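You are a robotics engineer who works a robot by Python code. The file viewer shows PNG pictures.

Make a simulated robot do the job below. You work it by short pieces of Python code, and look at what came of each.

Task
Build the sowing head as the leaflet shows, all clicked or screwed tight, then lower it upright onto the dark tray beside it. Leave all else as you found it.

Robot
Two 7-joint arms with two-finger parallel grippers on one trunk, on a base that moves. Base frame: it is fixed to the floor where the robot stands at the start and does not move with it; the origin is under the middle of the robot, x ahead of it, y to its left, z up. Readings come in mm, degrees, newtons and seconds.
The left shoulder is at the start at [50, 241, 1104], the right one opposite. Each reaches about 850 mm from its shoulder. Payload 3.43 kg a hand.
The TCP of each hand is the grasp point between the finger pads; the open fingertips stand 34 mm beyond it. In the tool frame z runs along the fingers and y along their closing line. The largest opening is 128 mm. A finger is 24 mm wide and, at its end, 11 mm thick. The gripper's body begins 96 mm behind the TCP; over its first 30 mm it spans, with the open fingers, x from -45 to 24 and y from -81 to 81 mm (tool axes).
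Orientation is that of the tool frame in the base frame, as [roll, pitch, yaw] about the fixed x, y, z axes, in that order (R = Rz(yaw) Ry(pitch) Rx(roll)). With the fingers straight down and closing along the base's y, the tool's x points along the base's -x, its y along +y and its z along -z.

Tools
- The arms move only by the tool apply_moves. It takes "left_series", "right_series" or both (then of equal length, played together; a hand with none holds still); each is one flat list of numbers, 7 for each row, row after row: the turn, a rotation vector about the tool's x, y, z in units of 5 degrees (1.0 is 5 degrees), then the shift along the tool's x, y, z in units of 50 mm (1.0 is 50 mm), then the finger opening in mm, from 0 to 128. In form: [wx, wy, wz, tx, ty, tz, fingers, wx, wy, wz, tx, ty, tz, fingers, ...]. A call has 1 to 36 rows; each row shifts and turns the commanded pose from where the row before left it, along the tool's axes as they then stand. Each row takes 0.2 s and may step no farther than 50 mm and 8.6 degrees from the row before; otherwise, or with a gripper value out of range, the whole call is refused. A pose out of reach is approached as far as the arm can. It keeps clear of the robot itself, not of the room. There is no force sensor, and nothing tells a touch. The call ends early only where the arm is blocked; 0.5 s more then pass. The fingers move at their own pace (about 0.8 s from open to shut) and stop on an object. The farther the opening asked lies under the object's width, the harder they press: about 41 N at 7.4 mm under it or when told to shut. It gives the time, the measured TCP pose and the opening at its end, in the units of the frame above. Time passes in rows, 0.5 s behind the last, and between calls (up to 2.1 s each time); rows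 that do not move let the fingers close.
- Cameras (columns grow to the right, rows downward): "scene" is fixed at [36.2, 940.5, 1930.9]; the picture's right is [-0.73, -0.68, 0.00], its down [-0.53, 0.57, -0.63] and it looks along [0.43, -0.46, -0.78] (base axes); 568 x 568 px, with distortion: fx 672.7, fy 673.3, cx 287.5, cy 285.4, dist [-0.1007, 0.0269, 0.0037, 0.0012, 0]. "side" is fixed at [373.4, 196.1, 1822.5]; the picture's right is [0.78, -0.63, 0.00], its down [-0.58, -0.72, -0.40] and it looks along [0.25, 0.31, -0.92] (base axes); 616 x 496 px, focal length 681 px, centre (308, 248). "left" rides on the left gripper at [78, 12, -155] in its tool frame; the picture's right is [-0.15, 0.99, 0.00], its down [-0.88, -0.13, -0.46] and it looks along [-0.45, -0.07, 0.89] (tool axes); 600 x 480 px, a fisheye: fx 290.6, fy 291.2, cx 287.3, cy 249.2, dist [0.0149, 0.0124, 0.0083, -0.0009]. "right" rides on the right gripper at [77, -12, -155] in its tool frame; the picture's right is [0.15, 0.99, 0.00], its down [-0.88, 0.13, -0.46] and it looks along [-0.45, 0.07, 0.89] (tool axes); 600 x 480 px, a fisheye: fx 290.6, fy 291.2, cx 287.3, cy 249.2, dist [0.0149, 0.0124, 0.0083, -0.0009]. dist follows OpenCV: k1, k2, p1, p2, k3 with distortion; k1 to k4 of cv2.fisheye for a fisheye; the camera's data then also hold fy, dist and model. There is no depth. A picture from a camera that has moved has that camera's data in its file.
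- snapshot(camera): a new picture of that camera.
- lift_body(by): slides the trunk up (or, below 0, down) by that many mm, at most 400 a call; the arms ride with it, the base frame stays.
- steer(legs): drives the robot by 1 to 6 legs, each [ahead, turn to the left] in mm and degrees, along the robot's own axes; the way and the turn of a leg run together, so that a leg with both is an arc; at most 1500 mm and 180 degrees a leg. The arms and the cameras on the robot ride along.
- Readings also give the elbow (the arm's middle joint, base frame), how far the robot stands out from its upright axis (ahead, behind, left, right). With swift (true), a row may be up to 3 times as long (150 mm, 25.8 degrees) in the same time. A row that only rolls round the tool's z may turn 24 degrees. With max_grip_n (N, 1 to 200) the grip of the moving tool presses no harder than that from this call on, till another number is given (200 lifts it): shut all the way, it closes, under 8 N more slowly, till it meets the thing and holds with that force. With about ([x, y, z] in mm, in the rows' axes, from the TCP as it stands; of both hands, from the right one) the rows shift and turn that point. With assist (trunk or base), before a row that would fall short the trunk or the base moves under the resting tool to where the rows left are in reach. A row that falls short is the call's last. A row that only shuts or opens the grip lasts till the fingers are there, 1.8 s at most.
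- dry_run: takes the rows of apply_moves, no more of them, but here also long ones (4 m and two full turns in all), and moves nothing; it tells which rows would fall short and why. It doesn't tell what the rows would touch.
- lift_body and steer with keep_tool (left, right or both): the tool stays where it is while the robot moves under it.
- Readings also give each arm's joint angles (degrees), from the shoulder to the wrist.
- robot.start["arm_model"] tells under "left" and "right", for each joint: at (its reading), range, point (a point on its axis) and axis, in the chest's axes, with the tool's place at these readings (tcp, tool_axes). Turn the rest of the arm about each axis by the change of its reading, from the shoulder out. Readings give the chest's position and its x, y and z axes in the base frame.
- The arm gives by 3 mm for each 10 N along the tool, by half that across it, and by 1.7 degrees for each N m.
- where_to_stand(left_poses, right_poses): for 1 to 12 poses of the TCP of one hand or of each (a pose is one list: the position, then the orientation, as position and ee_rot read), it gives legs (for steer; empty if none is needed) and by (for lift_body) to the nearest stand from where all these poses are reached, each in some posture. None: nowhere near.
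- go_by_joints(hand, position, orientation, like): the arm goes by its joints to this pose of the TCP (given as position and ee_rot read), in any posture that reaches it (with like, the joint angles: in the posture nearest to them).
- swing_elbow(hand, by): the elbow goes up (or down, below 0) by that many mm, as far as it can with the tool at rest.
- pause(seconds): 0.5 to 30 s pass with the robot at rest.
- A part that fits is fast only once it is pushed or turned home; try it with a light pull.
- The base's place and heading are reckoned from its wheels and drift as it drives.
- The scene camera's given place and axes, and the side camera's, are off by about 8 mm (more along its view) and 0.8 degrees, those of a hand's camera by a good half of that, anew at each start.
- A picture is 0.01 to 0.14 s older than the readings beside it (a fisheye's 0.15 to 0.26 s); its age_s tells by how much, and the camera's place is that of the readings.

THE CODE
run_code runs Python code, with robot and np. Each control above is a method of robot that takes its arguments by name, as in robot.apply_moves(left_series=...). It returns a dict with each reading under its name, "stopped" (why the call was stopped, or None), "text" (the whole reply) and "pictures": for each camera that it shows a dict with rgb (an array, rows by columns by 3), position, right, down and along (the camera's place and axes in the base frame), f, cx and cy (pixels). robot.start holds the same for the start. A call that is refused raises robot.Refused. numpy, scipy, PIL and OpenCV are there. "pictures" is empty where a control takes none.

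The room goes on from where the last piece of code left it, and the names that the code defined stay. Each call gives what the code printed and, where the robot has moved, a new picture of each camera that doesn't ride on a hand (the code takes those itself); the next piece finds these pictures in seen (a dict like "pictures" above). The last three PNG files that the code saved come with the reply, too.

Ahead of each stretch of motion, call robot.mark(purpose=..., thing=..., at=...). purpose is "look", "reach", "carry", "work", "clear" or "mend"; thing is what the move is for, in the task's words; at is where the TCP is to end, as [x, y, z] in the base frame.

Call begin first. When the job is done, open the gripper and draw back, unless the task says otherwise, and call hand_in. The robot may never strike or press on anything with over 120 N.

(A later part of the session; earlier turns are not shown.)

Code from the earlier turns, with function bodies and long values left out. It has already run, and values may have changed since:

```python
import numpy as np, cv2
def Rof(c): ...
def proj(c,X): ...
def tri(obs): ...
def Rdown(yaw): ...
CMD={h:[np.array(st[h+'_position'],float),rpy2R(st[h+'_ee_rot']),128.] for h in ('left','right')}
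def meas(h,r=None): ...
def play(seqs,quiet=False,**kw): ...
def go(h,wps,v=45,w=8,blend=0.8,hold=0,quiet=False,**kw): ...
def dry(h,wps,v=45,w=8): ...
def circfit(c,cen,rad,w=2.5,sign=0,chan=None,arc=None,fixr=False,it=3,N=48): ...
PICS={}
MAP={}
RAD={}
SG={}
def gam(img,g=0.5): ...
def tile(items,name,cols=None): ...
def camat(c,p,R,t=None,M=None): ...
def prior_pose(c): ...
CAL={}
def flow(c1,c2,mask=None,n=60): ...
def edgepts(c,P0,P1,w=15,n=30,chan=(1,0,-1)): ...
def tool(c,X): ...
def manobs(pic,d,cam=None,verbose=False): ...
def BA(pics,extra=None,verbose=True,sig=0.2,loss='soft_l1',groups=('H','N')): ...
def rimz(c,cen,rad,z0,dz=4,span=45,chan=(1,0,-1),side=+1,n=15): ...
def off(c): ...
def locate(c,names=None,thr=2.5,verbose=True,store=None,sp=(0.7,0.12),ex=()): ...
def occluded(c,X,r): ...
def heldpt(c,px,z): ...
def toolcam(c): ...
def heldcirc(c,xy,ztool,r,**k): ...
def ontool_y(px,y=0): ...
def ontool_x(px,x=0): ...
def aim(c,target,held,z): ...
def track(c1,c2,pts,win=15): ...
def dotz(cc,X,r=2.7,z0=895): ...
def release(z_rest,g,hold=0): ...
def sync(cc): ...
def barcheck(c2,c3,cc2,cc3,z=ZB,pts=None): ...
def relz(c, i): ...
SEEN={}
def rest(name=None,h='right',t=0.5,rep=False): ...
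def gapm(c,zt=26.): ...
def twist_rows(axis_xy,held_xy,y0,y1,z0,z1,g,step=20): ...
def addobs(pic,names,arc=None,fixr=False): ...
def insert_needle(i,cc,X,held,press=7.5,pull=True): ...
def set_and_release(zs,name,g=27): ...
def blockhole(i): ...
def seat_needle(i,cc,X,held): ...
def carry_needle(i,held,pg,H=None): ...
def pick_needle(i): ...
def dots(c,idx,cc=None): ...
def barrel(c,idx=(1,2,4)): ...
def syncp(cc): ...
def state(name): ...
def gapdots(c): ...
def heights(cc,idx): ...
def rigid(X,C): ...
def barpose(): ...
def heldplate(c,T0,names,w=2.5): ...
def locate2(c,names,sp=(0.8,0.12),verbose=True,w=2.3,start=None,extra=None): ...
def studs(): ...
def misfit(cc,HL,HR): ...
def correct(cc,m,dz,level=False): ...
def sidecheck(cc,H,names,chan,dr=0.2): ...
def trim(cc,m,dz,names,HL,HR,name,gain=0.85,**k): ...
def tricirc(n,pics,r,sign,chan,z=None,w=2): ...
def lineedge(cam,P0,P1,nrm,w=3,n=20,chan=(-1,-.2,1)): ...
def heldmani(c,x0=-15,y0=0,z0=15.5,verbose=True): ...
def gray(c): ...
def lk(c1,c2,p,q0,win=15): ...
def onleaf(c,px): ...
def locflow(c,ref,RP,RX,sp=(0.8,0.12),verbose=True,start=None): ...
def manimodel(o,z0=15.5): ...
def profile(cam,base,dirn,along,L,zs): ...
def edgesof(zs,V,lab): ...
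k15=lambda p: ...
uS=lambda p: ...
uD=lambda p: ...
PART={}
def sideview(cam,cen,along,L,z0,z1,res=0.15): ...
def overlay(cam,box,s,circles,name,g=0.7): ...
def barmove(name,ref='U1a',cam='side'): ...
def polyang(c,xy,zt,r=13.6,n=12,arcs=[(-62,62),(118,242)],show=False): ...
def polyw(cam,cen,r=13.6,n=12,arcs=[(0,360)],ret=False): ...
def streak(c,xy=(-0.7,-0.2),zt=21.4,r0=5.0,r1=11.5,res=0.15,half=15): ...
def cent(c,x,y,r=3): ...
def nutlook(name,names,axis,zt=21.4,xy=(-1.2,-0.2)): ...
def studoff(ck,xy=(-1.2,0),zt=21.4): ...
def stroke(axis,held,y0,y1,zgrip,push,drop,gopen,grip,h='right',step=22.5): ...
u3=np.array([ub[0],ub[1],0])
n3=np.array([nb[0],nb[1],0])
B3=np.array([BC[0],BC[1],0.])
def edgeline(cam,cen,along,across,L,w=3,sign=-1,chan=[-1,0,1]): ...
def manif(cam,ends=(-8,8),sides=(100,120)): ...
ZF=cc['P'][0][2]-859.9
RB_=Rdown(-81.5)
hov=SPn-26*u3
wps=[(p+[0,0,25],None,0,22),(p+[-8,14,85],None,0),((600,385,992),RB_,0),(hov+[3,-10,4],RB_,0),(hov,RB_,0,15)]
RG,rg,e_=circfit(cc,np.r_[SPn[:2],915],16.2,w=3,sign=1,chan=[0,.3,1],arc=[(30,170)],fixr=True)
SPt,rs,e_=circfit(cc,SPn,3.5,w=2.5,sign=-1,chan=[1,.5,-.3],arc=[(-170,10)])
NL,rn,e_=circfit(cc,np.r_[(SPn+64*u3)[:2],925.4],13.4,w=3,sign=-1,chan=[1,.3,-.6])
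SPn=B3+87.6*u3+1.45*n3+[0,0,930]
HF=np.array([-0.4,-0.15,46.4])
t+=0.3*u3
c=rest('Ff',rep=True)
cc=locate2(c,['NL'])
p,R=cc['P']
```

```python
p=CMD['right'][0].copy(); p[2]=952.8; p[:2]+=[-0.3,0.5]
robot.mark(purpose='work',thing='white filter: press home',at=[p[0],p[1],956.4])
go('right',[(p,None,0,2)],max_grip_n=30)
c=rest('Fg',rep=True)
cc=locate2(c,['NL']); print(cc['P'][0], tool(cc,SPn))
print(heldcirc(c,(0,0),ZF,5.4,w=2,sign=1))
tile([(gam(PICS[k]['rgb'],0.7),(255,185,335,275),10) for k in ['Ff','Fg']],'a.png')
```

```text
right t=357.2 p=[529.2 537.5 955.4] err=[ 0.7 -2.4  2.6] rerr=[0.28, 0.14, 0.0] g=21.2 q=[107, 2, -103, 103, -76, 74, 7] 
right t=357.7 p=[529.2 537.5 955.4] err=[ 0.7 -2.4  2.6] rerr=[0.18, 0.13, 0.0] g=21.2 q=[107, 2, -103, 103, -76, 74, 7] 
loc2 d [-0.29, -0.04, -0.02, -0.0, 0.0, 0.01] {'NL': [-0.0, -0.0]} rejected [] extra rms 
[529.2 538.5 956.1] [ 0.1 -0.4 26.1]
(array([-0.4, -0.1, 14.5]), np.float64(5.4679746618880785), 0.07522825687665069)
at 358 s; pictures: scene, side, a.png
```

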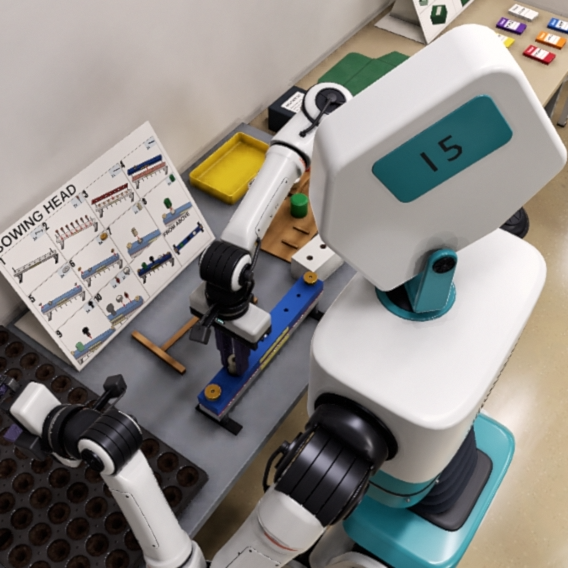

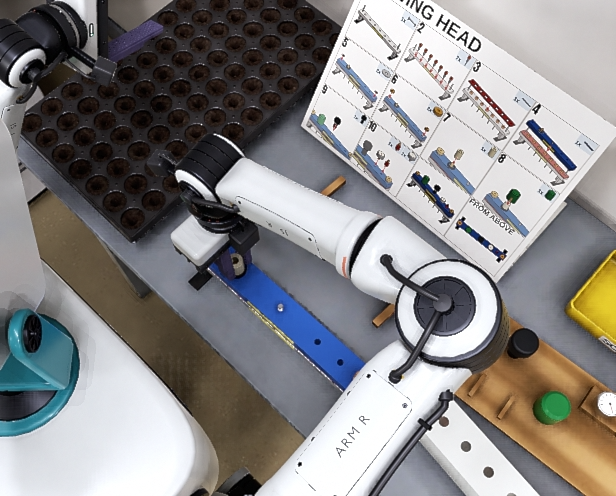

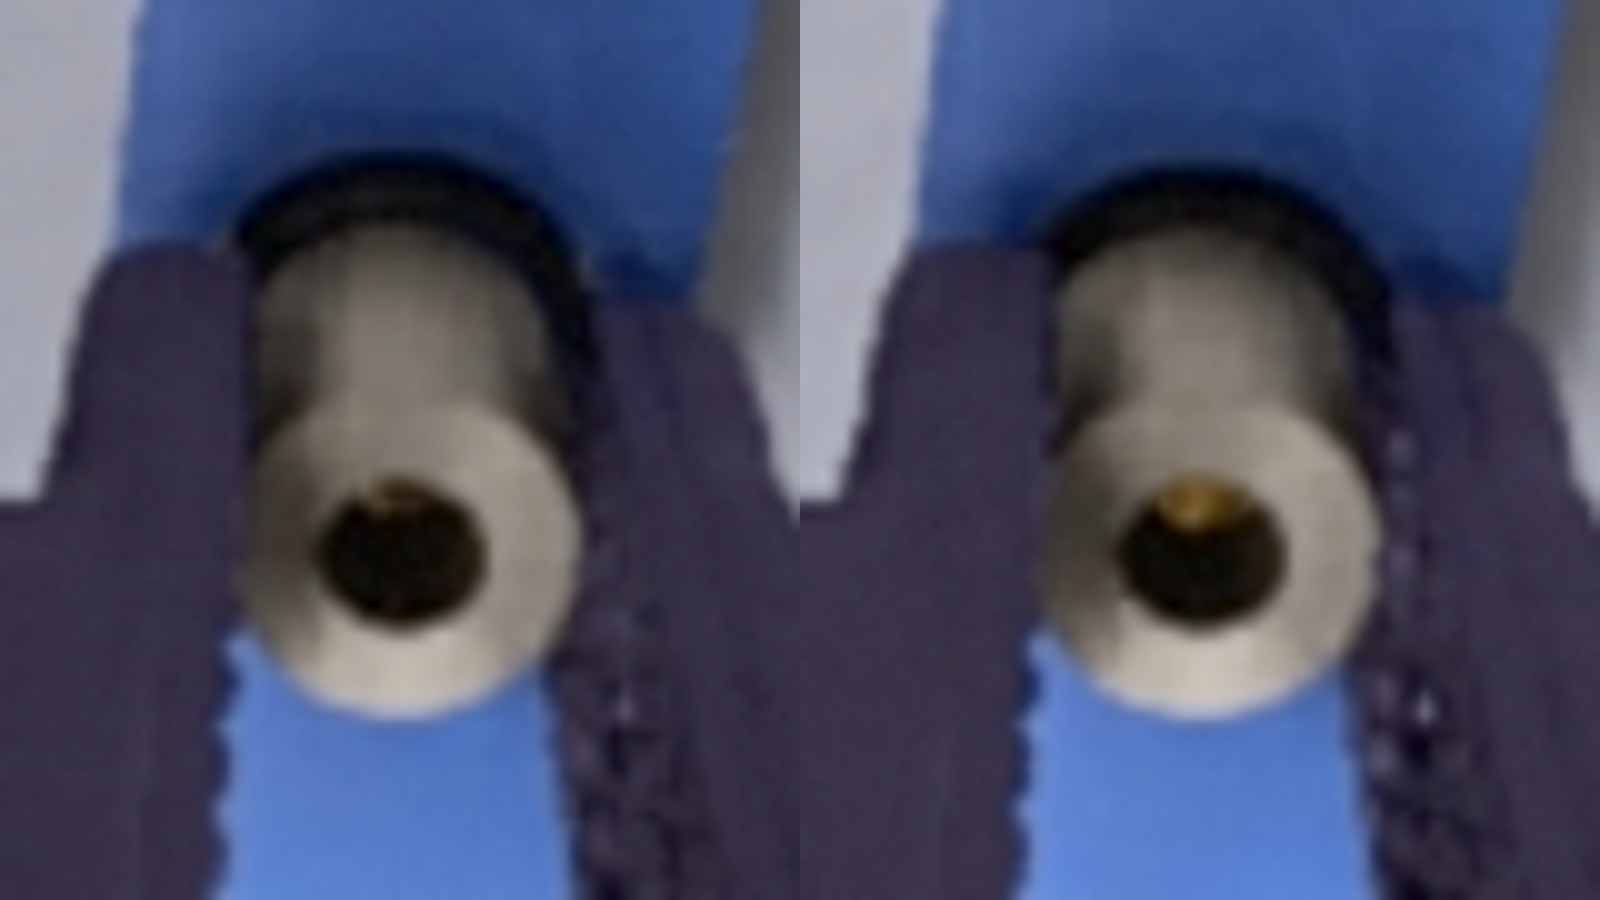

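```python
p=CMD['right'][0].copy(); p[2]=957.3
robot.mark(purpose='work',thing='white filter: light pull check',at=p.round(1).tolist())
go('right',[(p,None,0,2)])
c=rest('Fh',rep=True)
cc=locate2(c,['NL']); print(cc['P'][0], tool(cc,SPn))
def nutr(c): 
    cc=locate2(c,['NL'],verbose=False); return circfit(cc,MAP['NL'],13.6,w=2.3,sign=-1,chan=[1,.3,-.6])[1], proj(cc,MAP['NL'])[0]
for k in ['Ff','Fg','Fh']: print(k,nutr(PICS[k]))
tile([(gam(PICS[k]['rgb'],0.7),(255,185,335,275),8) for k in ['Ff','Fg','Fh']],'a.png')
```

```text
right t=358.5 p=[528.4 539.  958.6] err=[-0.1 -0.9  1.3] rerr=[0.18, 0.13, 0.0] g=21.2 q=[107, 2, -103, 103, -76, 74, 7] 
right t=359.0 p=[528.4 539.2 958.6] err=[-0.1 -0.7  1.3] rerr=[0.28, 0.14, 0.0] g=21.2 q=[107, 2, -103, 103, -76, 74, 7] 
loc2 d [0.54, -0.14, 0.05, -0.0, -0.01, -0.01] {'NL': [0.0, 0.0]} rejected [] extra rms 
[528.7 539.1 958.7] [-0.6  0.1 28.7]
Ff (np.float64(13.589537468648954), array([308.4, 135.7]))
Fg (np.float64(13.603733731422867), array([308.7, 136.3]))
Fh (np.float64(13.633407055633194), array([308.9, 137.2]))
at 359 s; pictures: scene, side, a.png
```

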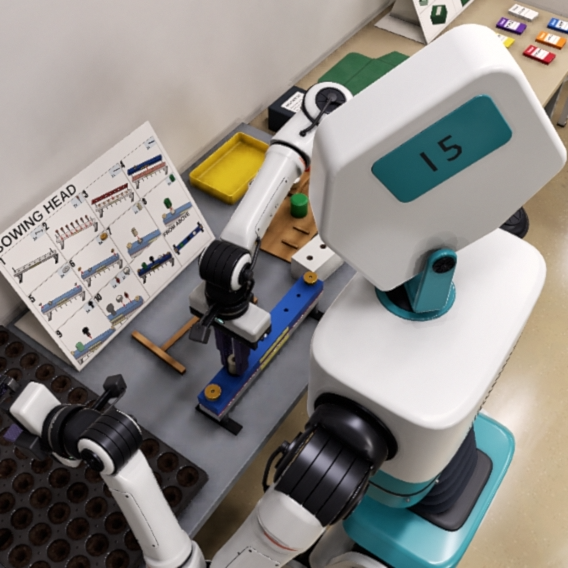

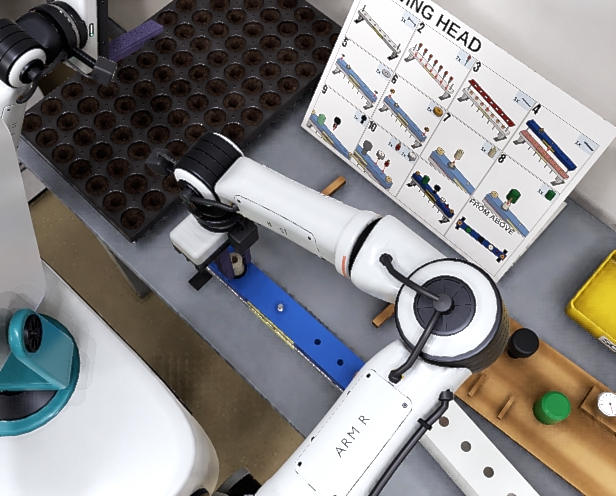

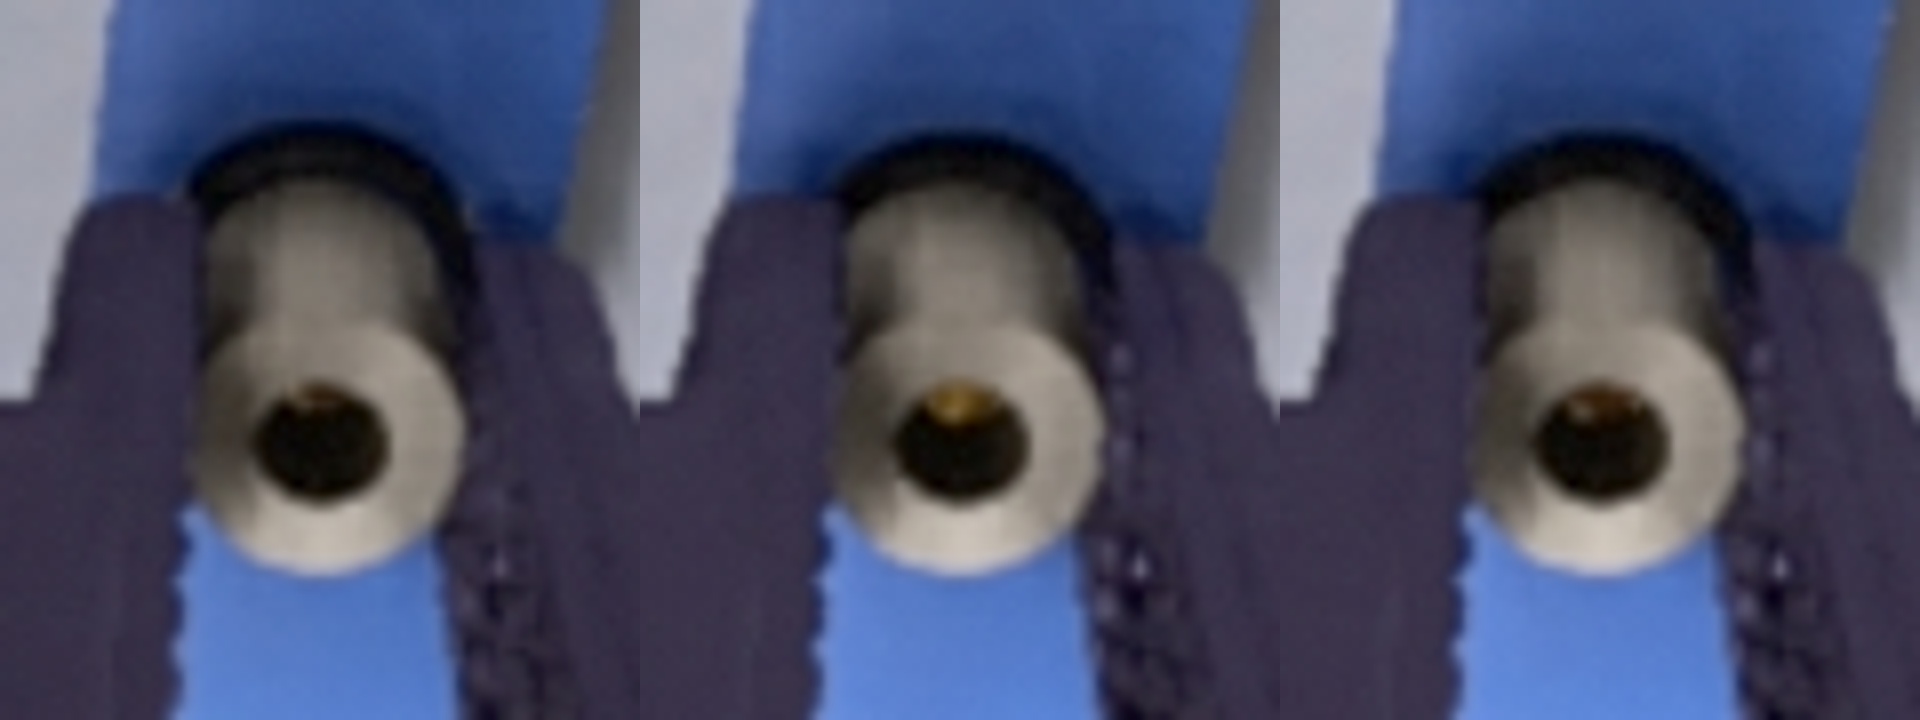

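```python
p=CMD['right'][0].copy(); p[2]=948.8
robot.mark(purpose='work',thing='white filter: press home',at=[p[0],p[1],956])
go('right',[(p,None,0,3)],max_grip_n=200)
c=rest('Fi',rep=True)
cc=locate2(c,['NL']); print(cc['P'][0], tool(cc,SPn))
print(heldcirc(c,(0,0),ZF,5.4,w=2,sign=1))
tile([(gam(PICS[k]['rgb'],0.7),(255,185,335,275),8) for k in ['Fg','Fh','Fi']],'a.png')
```

```text
right t=360.0 p=[528.9 538.6 954.7] err=[ 0.4 -1.3  5.9] rerr=[0.2, 0.03, 0.0] g=21.3 q=[107, 2, -103, 103, -76, 74, 7] 
right t=360.5 p=[528.9 538.5 954.7] err=[ 0.4 -1.4  5.9] rerr=[0.21, -0.07, -0.0] g=21.3 q=[107, 2, -103, 103, -76, 74, 7] 
loc2 d [-0.04, 0.26, -0.02, 0.0, 0.0, 0.0] {'NL': [0.0, -0.0]} rejected [] extra rms 
[528.6 539.2 955.7] [-0.7  0.  25.7]
(array([-0.4, -0.2, 14.5]), np.float64(5.466896576749258), 0.052625186933791035)
at 361 s; pictures: scene, side, a.png
```

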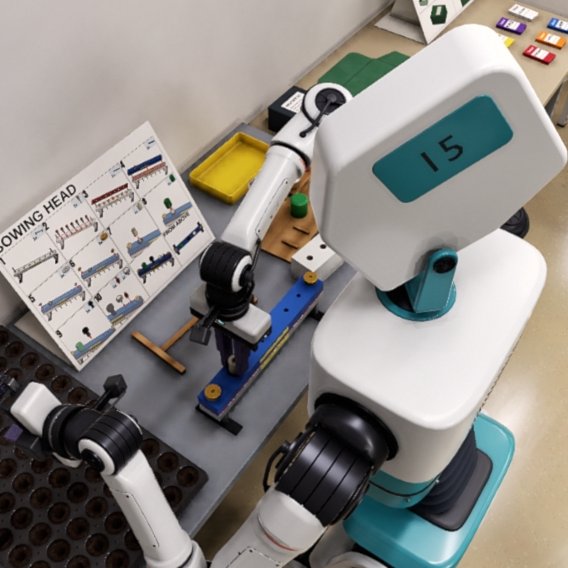

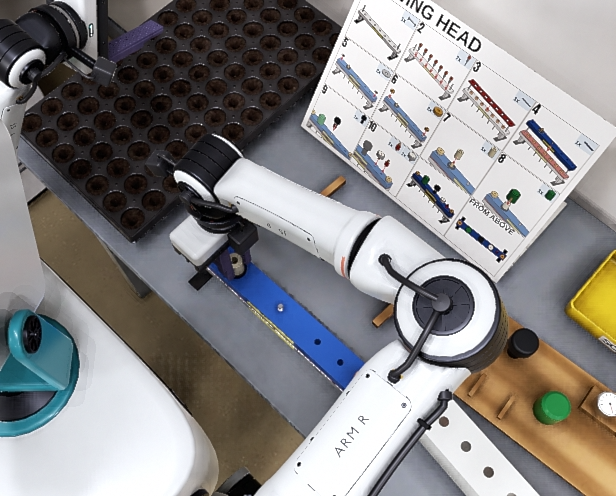

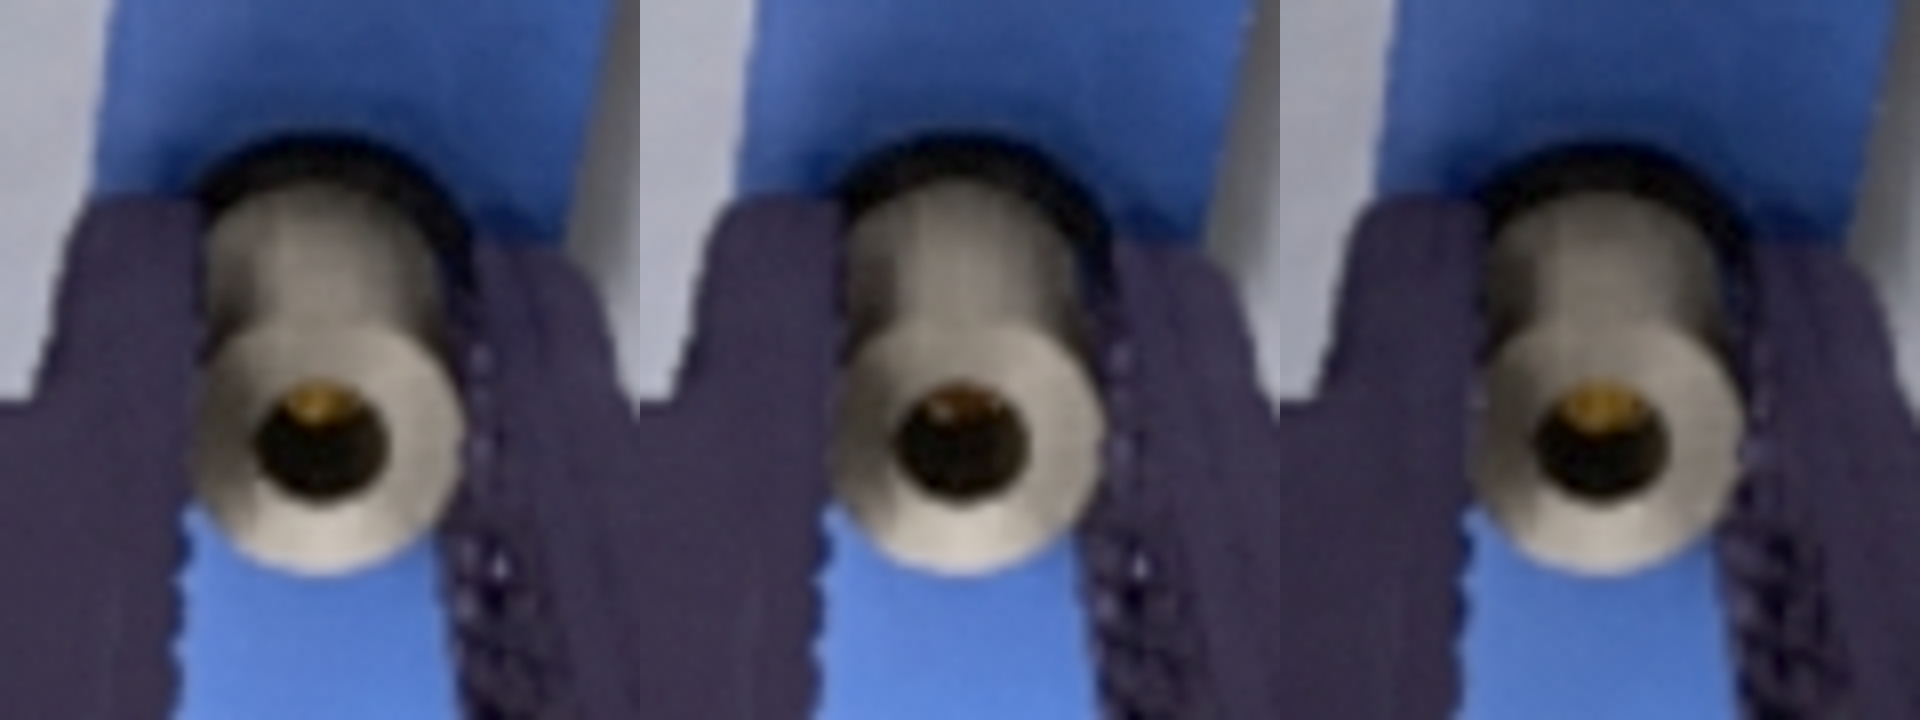

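```python
p=CMD['right'][0].copy(); p[2]=955.4
robot.mark(purpose='work',thing='white filter: light pull check',at=p.round(1).tolist())
go('right',[(p,None,0,3)])
c=rest('Fj',rep=True)
cc=locate2(c,['NL']); print(cc['P'][0], tool(cc,SPn))
def ringedge(c):
    cc=locate2(c,['NL'],verbose=False); g=c['rgb'][195:215,292:297,2].astype(float).mean(1); d=-np.diff(g); w=np.clip(d-0.3*d.max(),0,None); ye=195.5+(w*np.arange(len(d))).sum()/w.sum()
    yn=proj(cc,MAP['NL'])[0][1]; return round(ye,2),round(yn,2),round(ye-yn,2)
for k in ['Ff','Fg','Fh','Fi','Fj']: print(k,ringedge(PICS[k]))
tile([(gam(PICS[k]['rgb'],0.7),(255,185,335,275),8) for k in ['Fh','Fi','Fj']],'a.png')
```

```text
right t=361.5 p=[529.3 539.  957.5] err=[ 0.8 -0.9  2.1] rerr=[0.4, 0.06, 0.0] g=21.3 q=[107, 2, -103, 103, -76, 74, 7] 
right t=362.0 p=[529.4 538.9 957.7] err=[ 0.9 -1.   2.3] rerr=[0.4, 0.06, 0.0] g=21.3 q=[107, 2, -103, 103, -76, 74, 7] 
loc2 d [-0.45, -0.71, -0.01, -0.01, 0.0, 0.01] {'NL': [-0.0, 0.0]} rejected [] extra rms 
[528.5 538.7 957.7] [-0.2  0.2 27.7]
Ff (np.float64(199.66), np.float64(135.72), np.float64(63.94))
Fg (np.float64(200.91), np.float64(136.29), np.float64(64.61))
Fh (np.float64(200.84), np.float64(137.16), np.float64(63.68))
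Fi (np.float64(201.89), np.float64(137.71), np.float64(64.18))
Fj (np.float64(200.91), np.float64(136.74), np.float64(64.17))
at 362 s; pictures: scene, side, a.png
```

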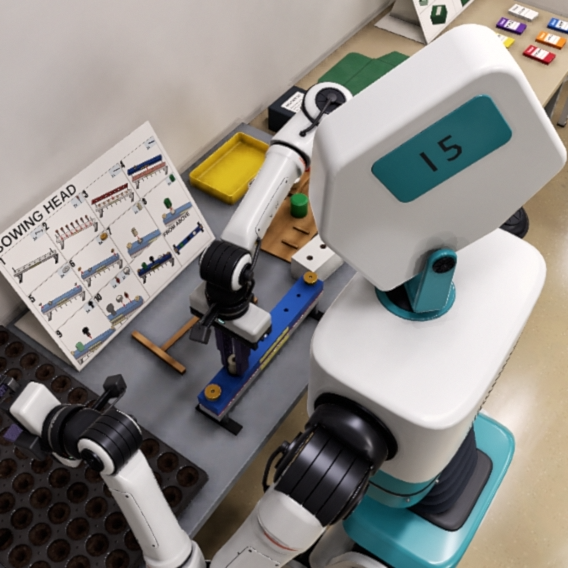

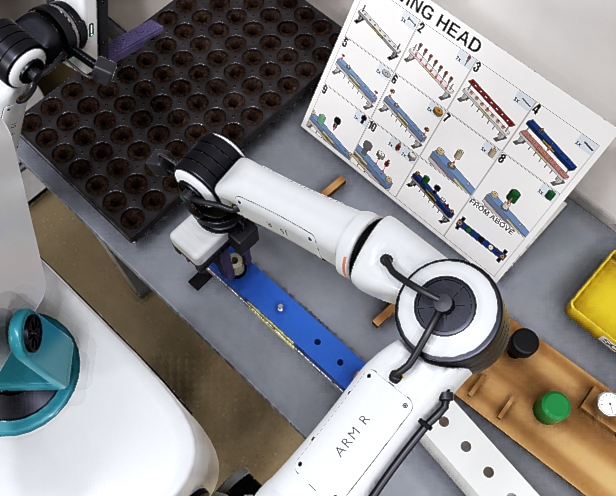

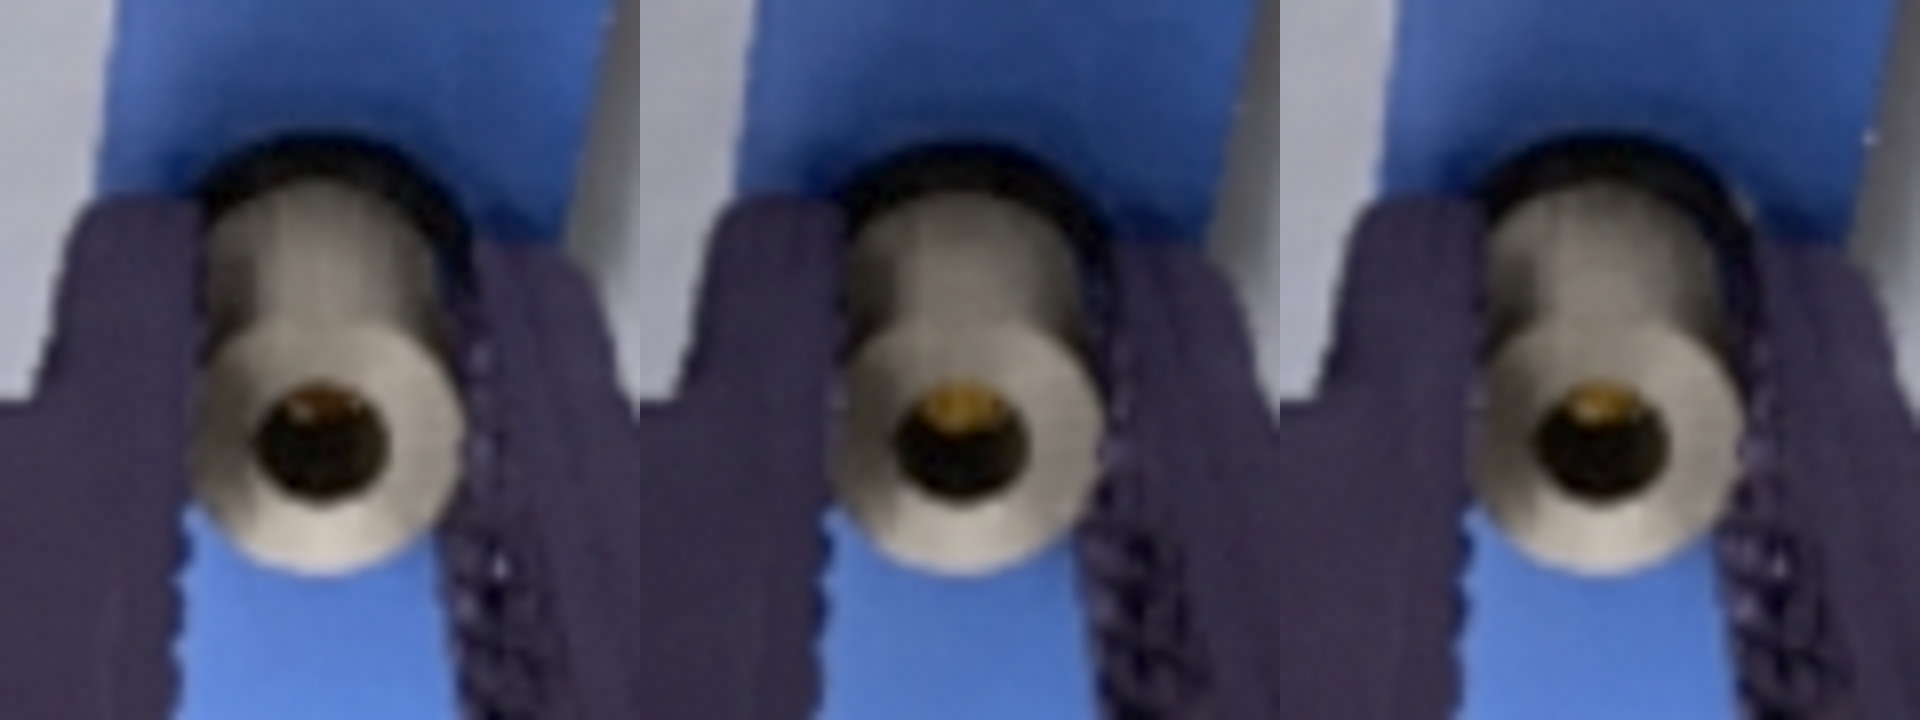

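```python
p=CMD['right'][0].copy(); p[2]=953.6; R=CMD['right'][1]
robot.mark(purpose='clear',thing='white filter',at=[p[0],p[1],956])
play({'right':[(p,R,0),(p,R,30)]},quiet=True)
c=rest('Fk',rep=True)
cc=locate2(c,['NL']); print(cc['P'][0], tool(cc,SPn))
for z in (940.5,942,944,946): print(z,circfit(cc,np.r_[SPn[:2],z],5.45,w=2.5,sign=1)[0]-SPn, circfit(cc,np.r_[SPn[:2],z],11.4,w=2,sign=0,arc=[(-215,45)])[1])
tile([(gam(PICS[k]['rgb'],0.7),(255,185,335,275),8) for k in ['Fi','Fj','Fk']],'a.png')
```

```text
right t=363.4 p=[528.  537.3 953.3] err=[-0.5 -2.6 -0.3] rerr=[0.4, 0.06, 0.0] g=30.3 q=[107, 2, -104, 103, -76, 74, 7] 
loc2 d [-0.05, -0.44, 0.02, -0.0, 0.0, 0.0] {'NL': [-0.0, 0.0]} rejected [] extra rms 
[527.9 537.8 954.3] [ 0.5  1.  24.3]
940.5 [-0.  -0.8 10.5] 11.503034811059164
942 [-0.3 -0.2 12. ] 11.400182623935514
944 [-0.6  0.7 14. ] 11.262368849487897
946 [-0.9  1.6 16. ] 11.126026554986025
at 363 s; pictures: scene, side, a.png
```

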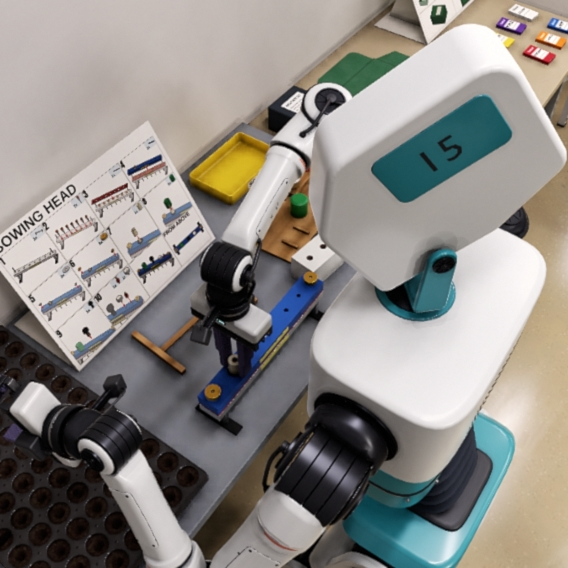

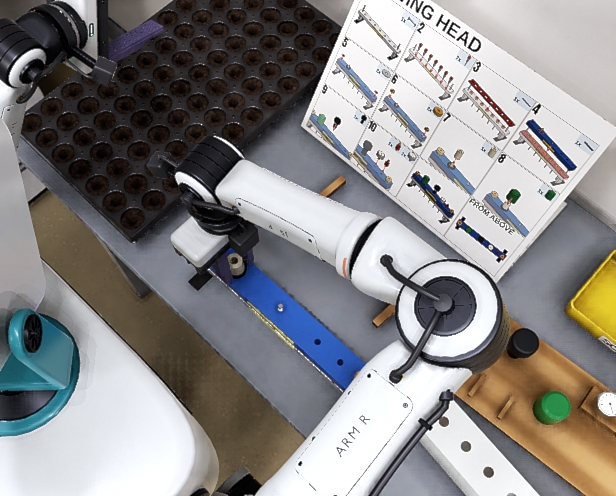

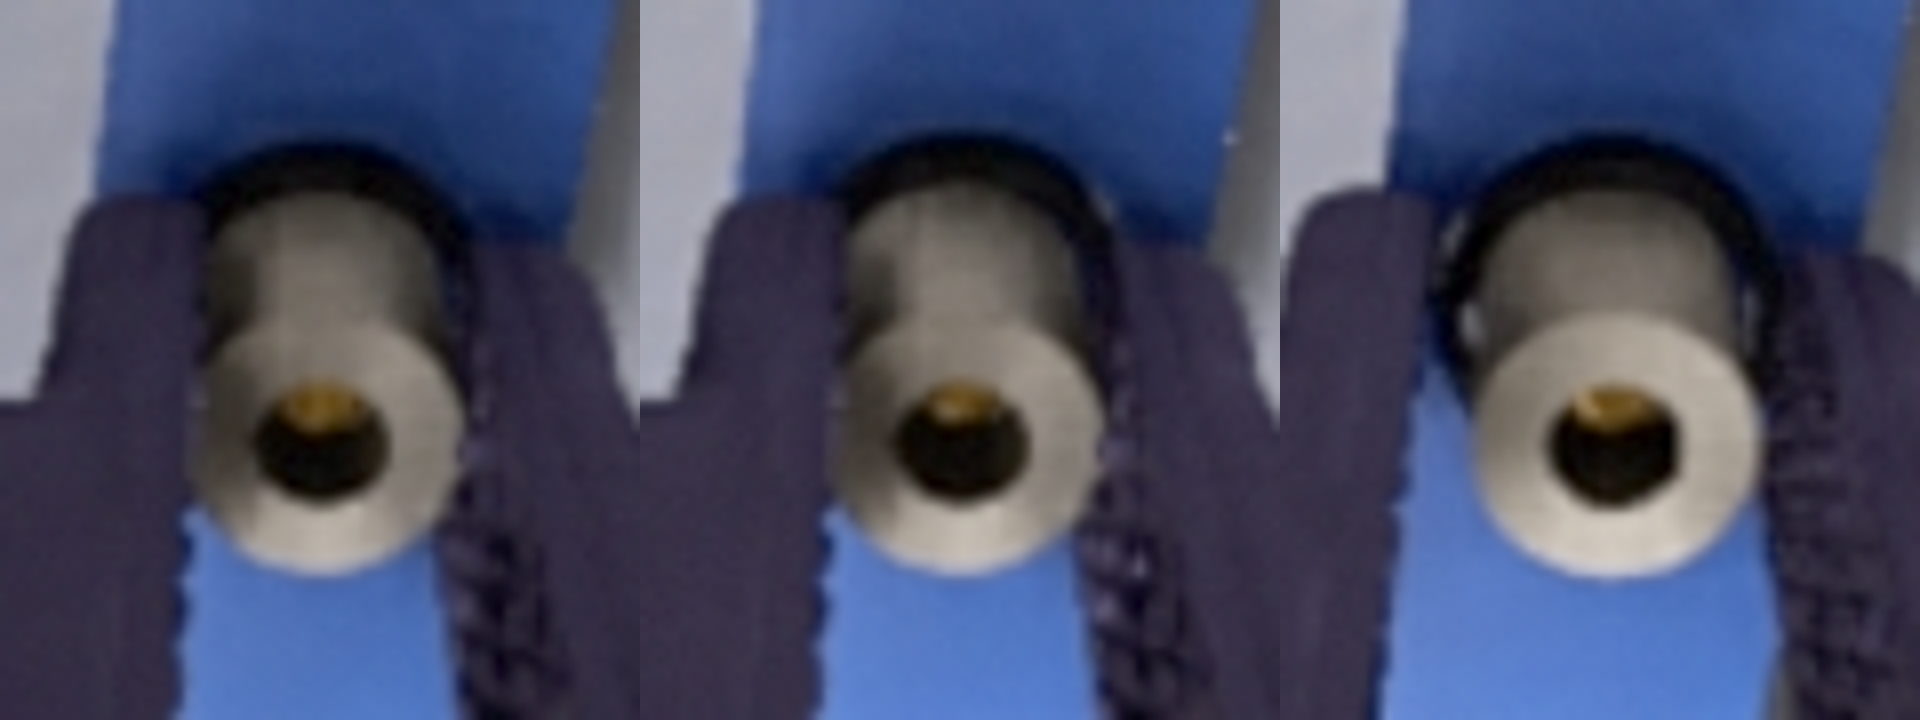

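```python
sd=dict(CAL['D0']); q=proj(sd,np.r_[SPn[:2],942])[0]; box=(int(q[0])-14,int(q[1])-14,int(q[0])+14,int(q[1])+14)
ks=['Ff','Fg','Fh','Fi','Fj','Fk']
tile([(gam(SEEN[k]['side']['rgb'],0.7),box,11) for k in ks],'a.png')
for k in ks:
    s_=dict(sd); s_['rgb']=SEEN[k]['side']['rgb']
    Xs,rs_,es=circfit(s_,np.r_[SPn[:2],942],5.4,w=2.5,sign=1,chan=[.1,.3,.6],fixr=True)
    ck=locate2(PICS[k],['NL'],verbose=False); Xh_,_,eh=circfit(ck,np.r_[(ck['P'][0]+ck['P'][1]@np.array([-0.4,0,14.5]))[:2],942],5.45,w=2.5,sign=1,fixr=True)
    X_,e_=tri([(s_,proj(s_,Xs)[0]),(ck,proj(ck,Xh_)[0])]); print(k,X_.round(2).tolist(),e_.round(2),round(es,2),round(eh,2),'by TCP',round(ck['P'][0][2]-14.5,1))
```

```text
Ff [529.06, 537.9, 944.14] [0.1 0.1] 0.2 0.08 by TCP 944.1
Fg [529.13, 538.09, 941.59] [0. 0.] 0.17 0.07 by TCP 941.6
Fh [528.7, 538.71, 944.22] [0.1 0.1] 0.23 0.07 by TCP 944.2
Fi [528.55, 538.85, 941.28] [0. 0.] 0.12 0.06 by TCP 941.2
Fj [528.49, 538.15, 942.85] [0. 0.] 0.1 0.06 by TCP 943.2
Fk [528.47, 538.36, 941.78] [0.1 0.1] 0.17 0.06 by TCP 939.8
at 363 s; pictures: a.png
```

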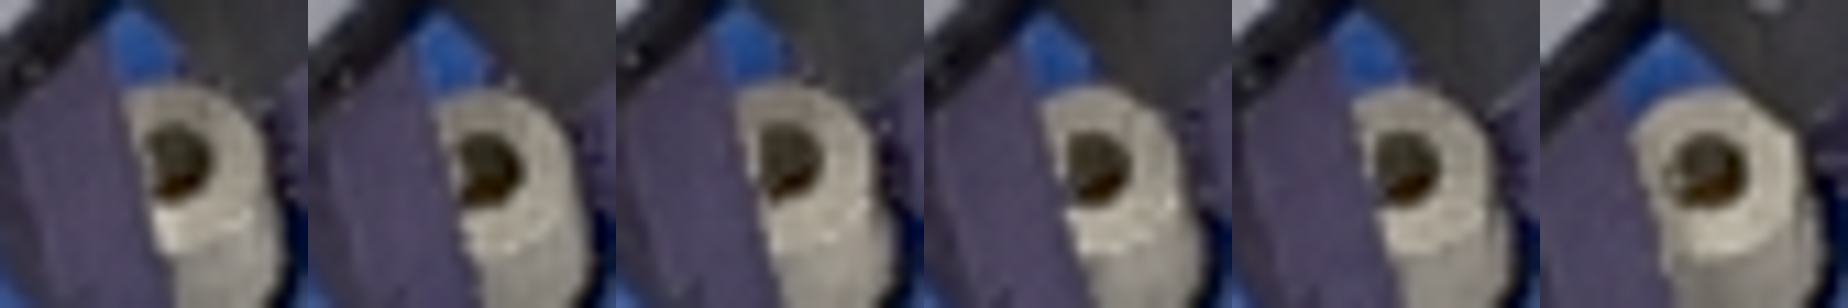

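```python
syncp(cc); p,R,g=CMD['right']
CP=PART['CP']; RU=Rdown(-10)
wps=[(p+[0,0,34],None,31,25),((640,340,990),Rdown(-50),54),((CP[0]-8,CP[1]+12,950),RU,54),((CP[0],CP[1],922),RU,54,25)]
print(dry('right',wps,v=48,w=8.4))
robot.mark(purpose='reach',thing='green cap',at=[CP[0],CP[1],882])
go('right',wps,v=48,w=8.4)
c=rest('Ca',rep=True)
cc=locate2(c,['O1','O2','O3','O4','O5']); print(cc['P'][0], tool(cc,CP))
print(circfit(cc,CP-[0,0,3],20.4,w=2.5,sign=-1,chan=[-1,1,0],arc=[(-100,80)]))
overlay(cc,(0,0,600,480),2,[(CP,20.4,(255,0,0)),(np.r_[CP[:2],828],20.4,(255,255,0))],'a.png',g=1)
```

```text
every row is in reach
right t=366.7 p=[761.3 114.2 921.3] err=[ 1.8 -0.4 -0.7] rerr=[0.02, 0.1, 0.1] g=54.0 q=[98, 59, -107, 85, -85, 81, -137] 
right t=367.2 p=[761.4 114.2 921.2] err=[ 1.9 -0.4 -0.8] rerr=[0.02, 0.1, 0.0] g=54.0 q=[98, 59, -107, 85, -85, 81, -137] 
loc2 d [0.23, -0.14, -0.17, -0.01, -0.01, -0.01] {'O1': [0.0, 0.0], 'O2': [0.0, -0.0], 'O3': [-0.0, 0.0], 'O4': [0.0, 0.1], 'O5': [0.0, -0.1]} rejected [] extra rms 
[760.9 114.9 920.5] [ 1.2 -0.5 49.3]
(array([759.4, 114.5, 868.2]), np.float64(20.134250647758222), 0.0751662261895234)
at 367 s; pictures: scene, side, a.png
```

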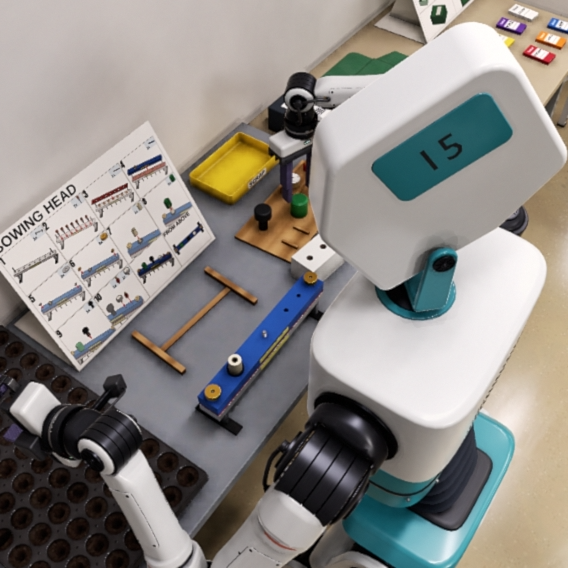

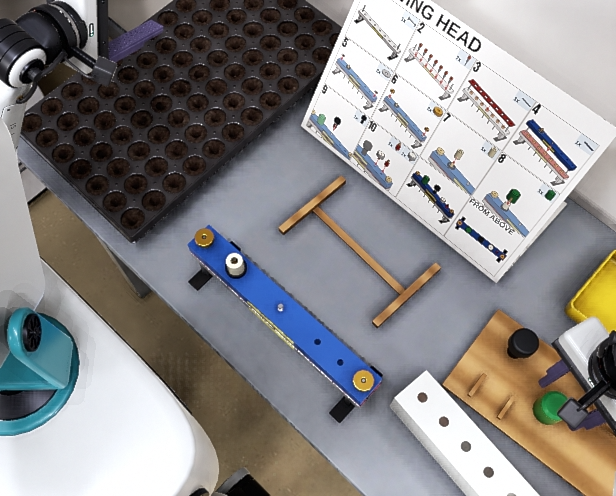

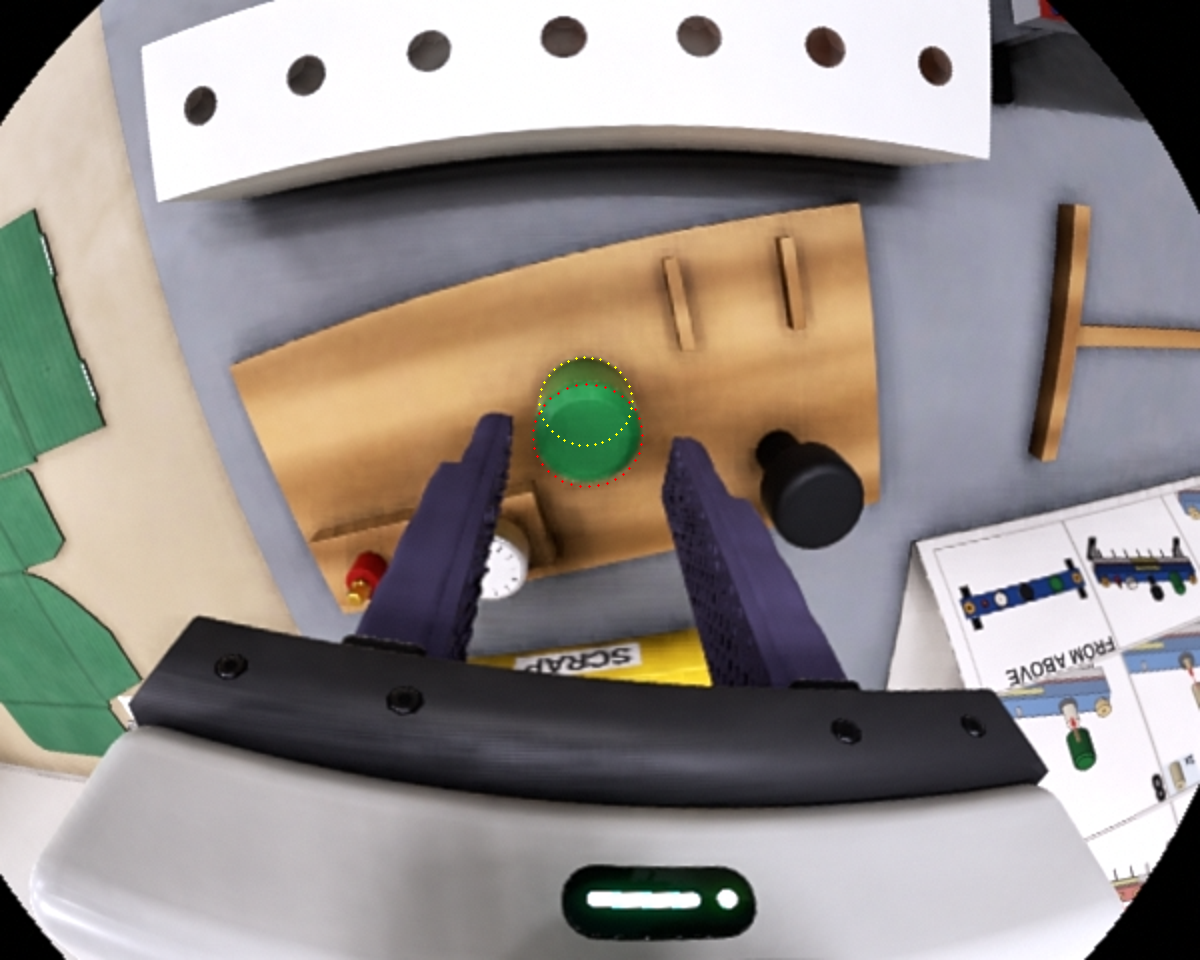

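```python
syncp(cc)
CPx=np.array([759.5,114.55,871.2]); t=np.r_[CPx[:2],878.]
go('right',[(t+[0,0,14],None,52,25),(t,None,50,10)],quiet=True)
c=rest('Cb',rep=True)
cc=locate2(c,['O2','O3','O4','O5']); d=tool(cc,CPx); print(cc['P'][0], d)
syncp(cc); p=CMD['right'][0].copy(); R=CMD['right'][1]
rows=[]
if np.hypot(d[0],d[1])>1.3: p=p+R@np.array([d[0],d[1],0]); rows=[(p,R,50)]
play({'right':rows+[(p,R,0)]},max_grip_n=30,quiet=True)
c=rest('Cc',rep=True)
cc=locate2(c,['O2','O3','O4','O5']); print(cc['P'][0], tool(cc,CPx)); ZC=cc['P'][0][2]-828
p,R=cc['P']
overlay(cc,(235,175,355,295),8,[(CPx-[0,0,3],20.2,(255,0,0)),(CPx,16.5,(255,0,255)),(np.r_[CPx[:2],828],20.2,(255,255,0))],'a.png',g=0.8)
```

```text
right t=368.8 p=[759.5 116.8 878.1] err=[0.  2.2 0.1] rerr=[0.02, 0.1, 0.0] g=50.5 q=[93, 58, -108, 84, -87, 76, -137] 
loc2 d [-0.01, -0.24, 0.11, -0.05, 0.01, -0.12] {'O2': [0.0, 0.1], 'O3': [-0.1, 0.1], 'O4': [0.1, -0.2], 'O5': [-0.1, -0.0]} rejected [] extra rms 
[759.2 117.  878.2] [-0.7 -2.3  7. ]
right t=371.1 p=[760.2 114.3 878.6] err=[ 0.7 -0.3  0.4] rerr=[0.02, 0.1, 0.0] g=39.8 q=[93, 58, -107, 84, -87, 76, -137] 
loc2 d [0.21, -0.16, -0.72, -0.03, -0.03, -0.02] {'O2': [-0.0, 0.2], 'O3': [-0.2, -0.1], 'O4': [0.2, -0.5], 'O5': [-0.0, 0.2]} rejected [] extra rms 
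[759.9 114.8 878.4] [ 0.3 -0.3  7.2]
at 371 s; pictures: scene, side, a.png
```

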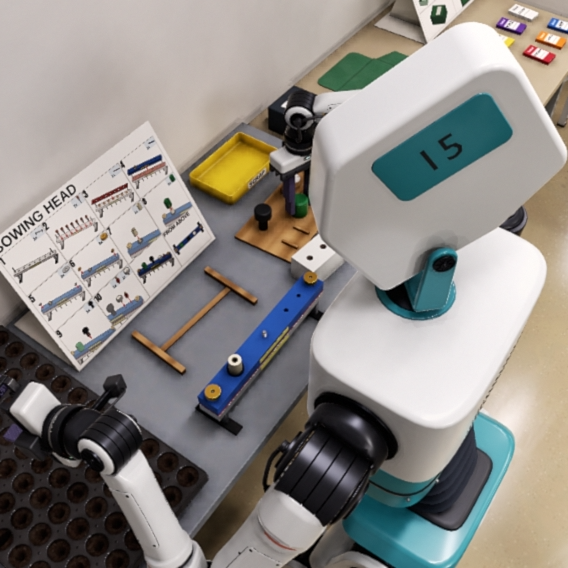

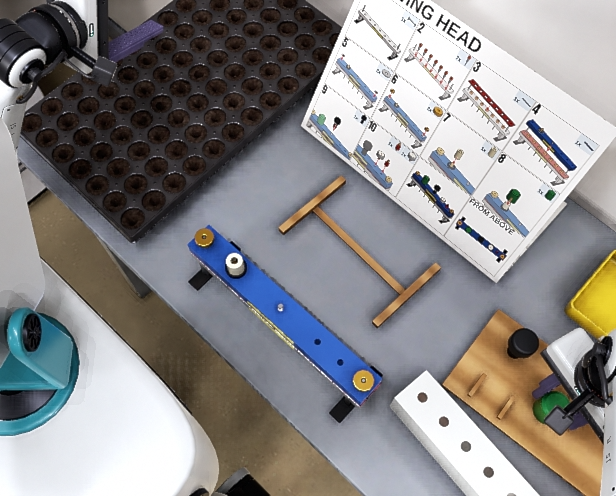

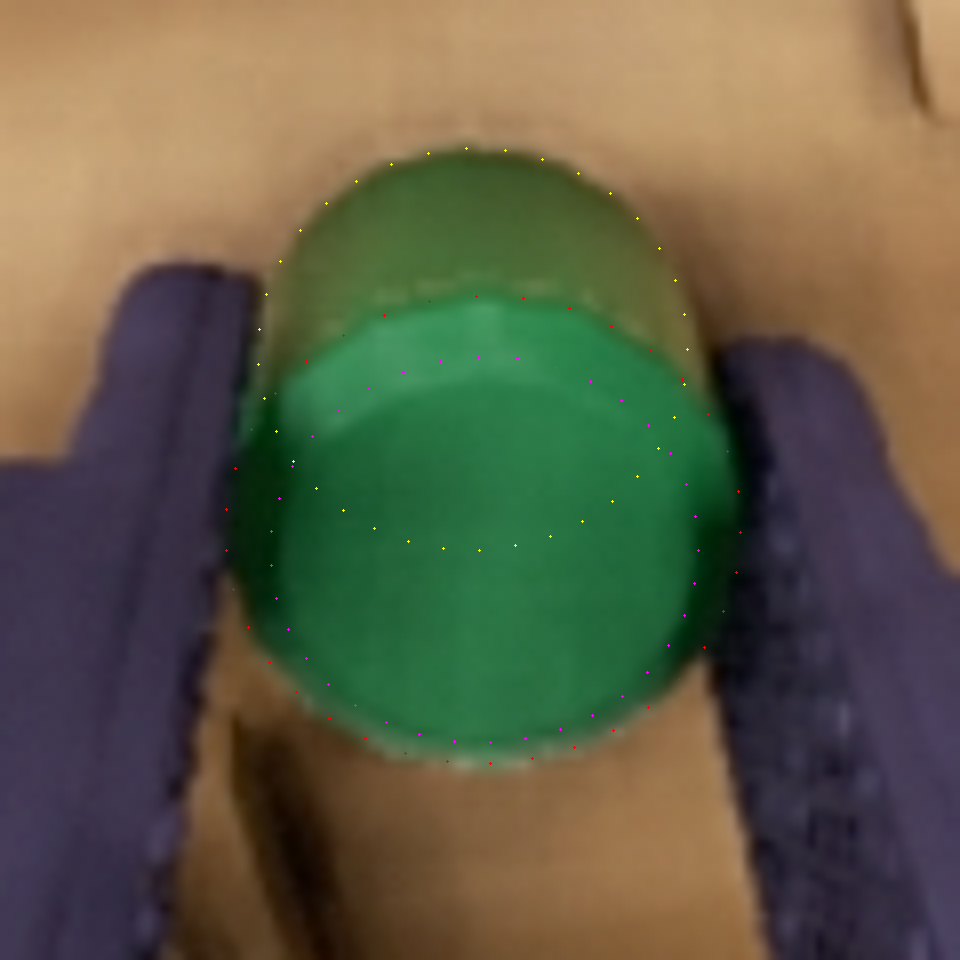

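```python
syncp(cc); p=CMD['right'][0].copy()
HC=np.array([0.2,-0.2,50.4])
Y0=86; RC=Rdown(Y0)
hov=np.r_[SPn[:2],999.]
wps=[(p+[0,0,25],None,0,22),(p+[-10,16,90],Rdown(-4),0),((620,360,1008),Rdown(42),0),(hov+[4,-14,7],Rdown(Y0-5),0),(hov,RC,0,15)]
print(dry('right',wps,v=46,w=8.4))
robot.mark(purpose='carry',thing='green cap over the filter',at=[SPn[0],SPn[1],963])
go('right',wps,v=46,w=8.4)
c=rest('Cd',rep=True)
cc=camat(c,*prior_pose(c)); print(cc['P'][0], tool(cc,SPn))
CSt,rc,e_=circfit(cc,B3+[0,0,920]-0.4*u3+1.4*n3,3.1,w=2.5,sign=-1,chan=[1,.3,-.3]); print('centre',CSt,rc,e_)
M1x,r1,e_=circfit(cc,B3+[0,0,910]-70.4*u3+1.0*n3,4.25,w=2.5,sign=1,chan=[0,.3,1]); print('M1',M1x,r1,e_)
print('rel',[(round((X-B3)@u3,2),round((X-B3)@n3,2)) for X in (CSt,M1x)])
overlay(cc,(200,0,400,320),3,[(CSt,rc,(255,0,0)),(M1x,r1,(255,0,0)),(np.r_[SPn[:2],910],16,(255,255,0))],'a.png',g=0.8)
```

```text
every row is in reach
right t=374.6 p=[ 528.4  538.2 1002.3] err=[-0.4 -0.4  3.3] rerr=[0.01, 0.1, 0.1] g=39.9 q=[104, 4, -93, 102, -76, 85, -161] 
right t=375.1 p=[ 527.9  538.  1002.1] err=[-0.9 -0.6  3.1] rerr=[0.01, 0.1, 0.1] g=39.9 q=[104, 3, -93, 102, -76, 85, -160] 
[ 528.3  538.  1002.7] [-0.6 -0.6 72.7]
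centre [542.  451.8 920. ] 3.1447339990544303 0.13191592911319727
M1 [551.9 382.6 910. ] 4.444109766216479 0.07556403114523214
rel [(np.float64(-0.27), np.float64(1.72)), (np.float64(-70.09), np.float64(1.29))]
at 375 s; pictures: scene, side, a.png
```

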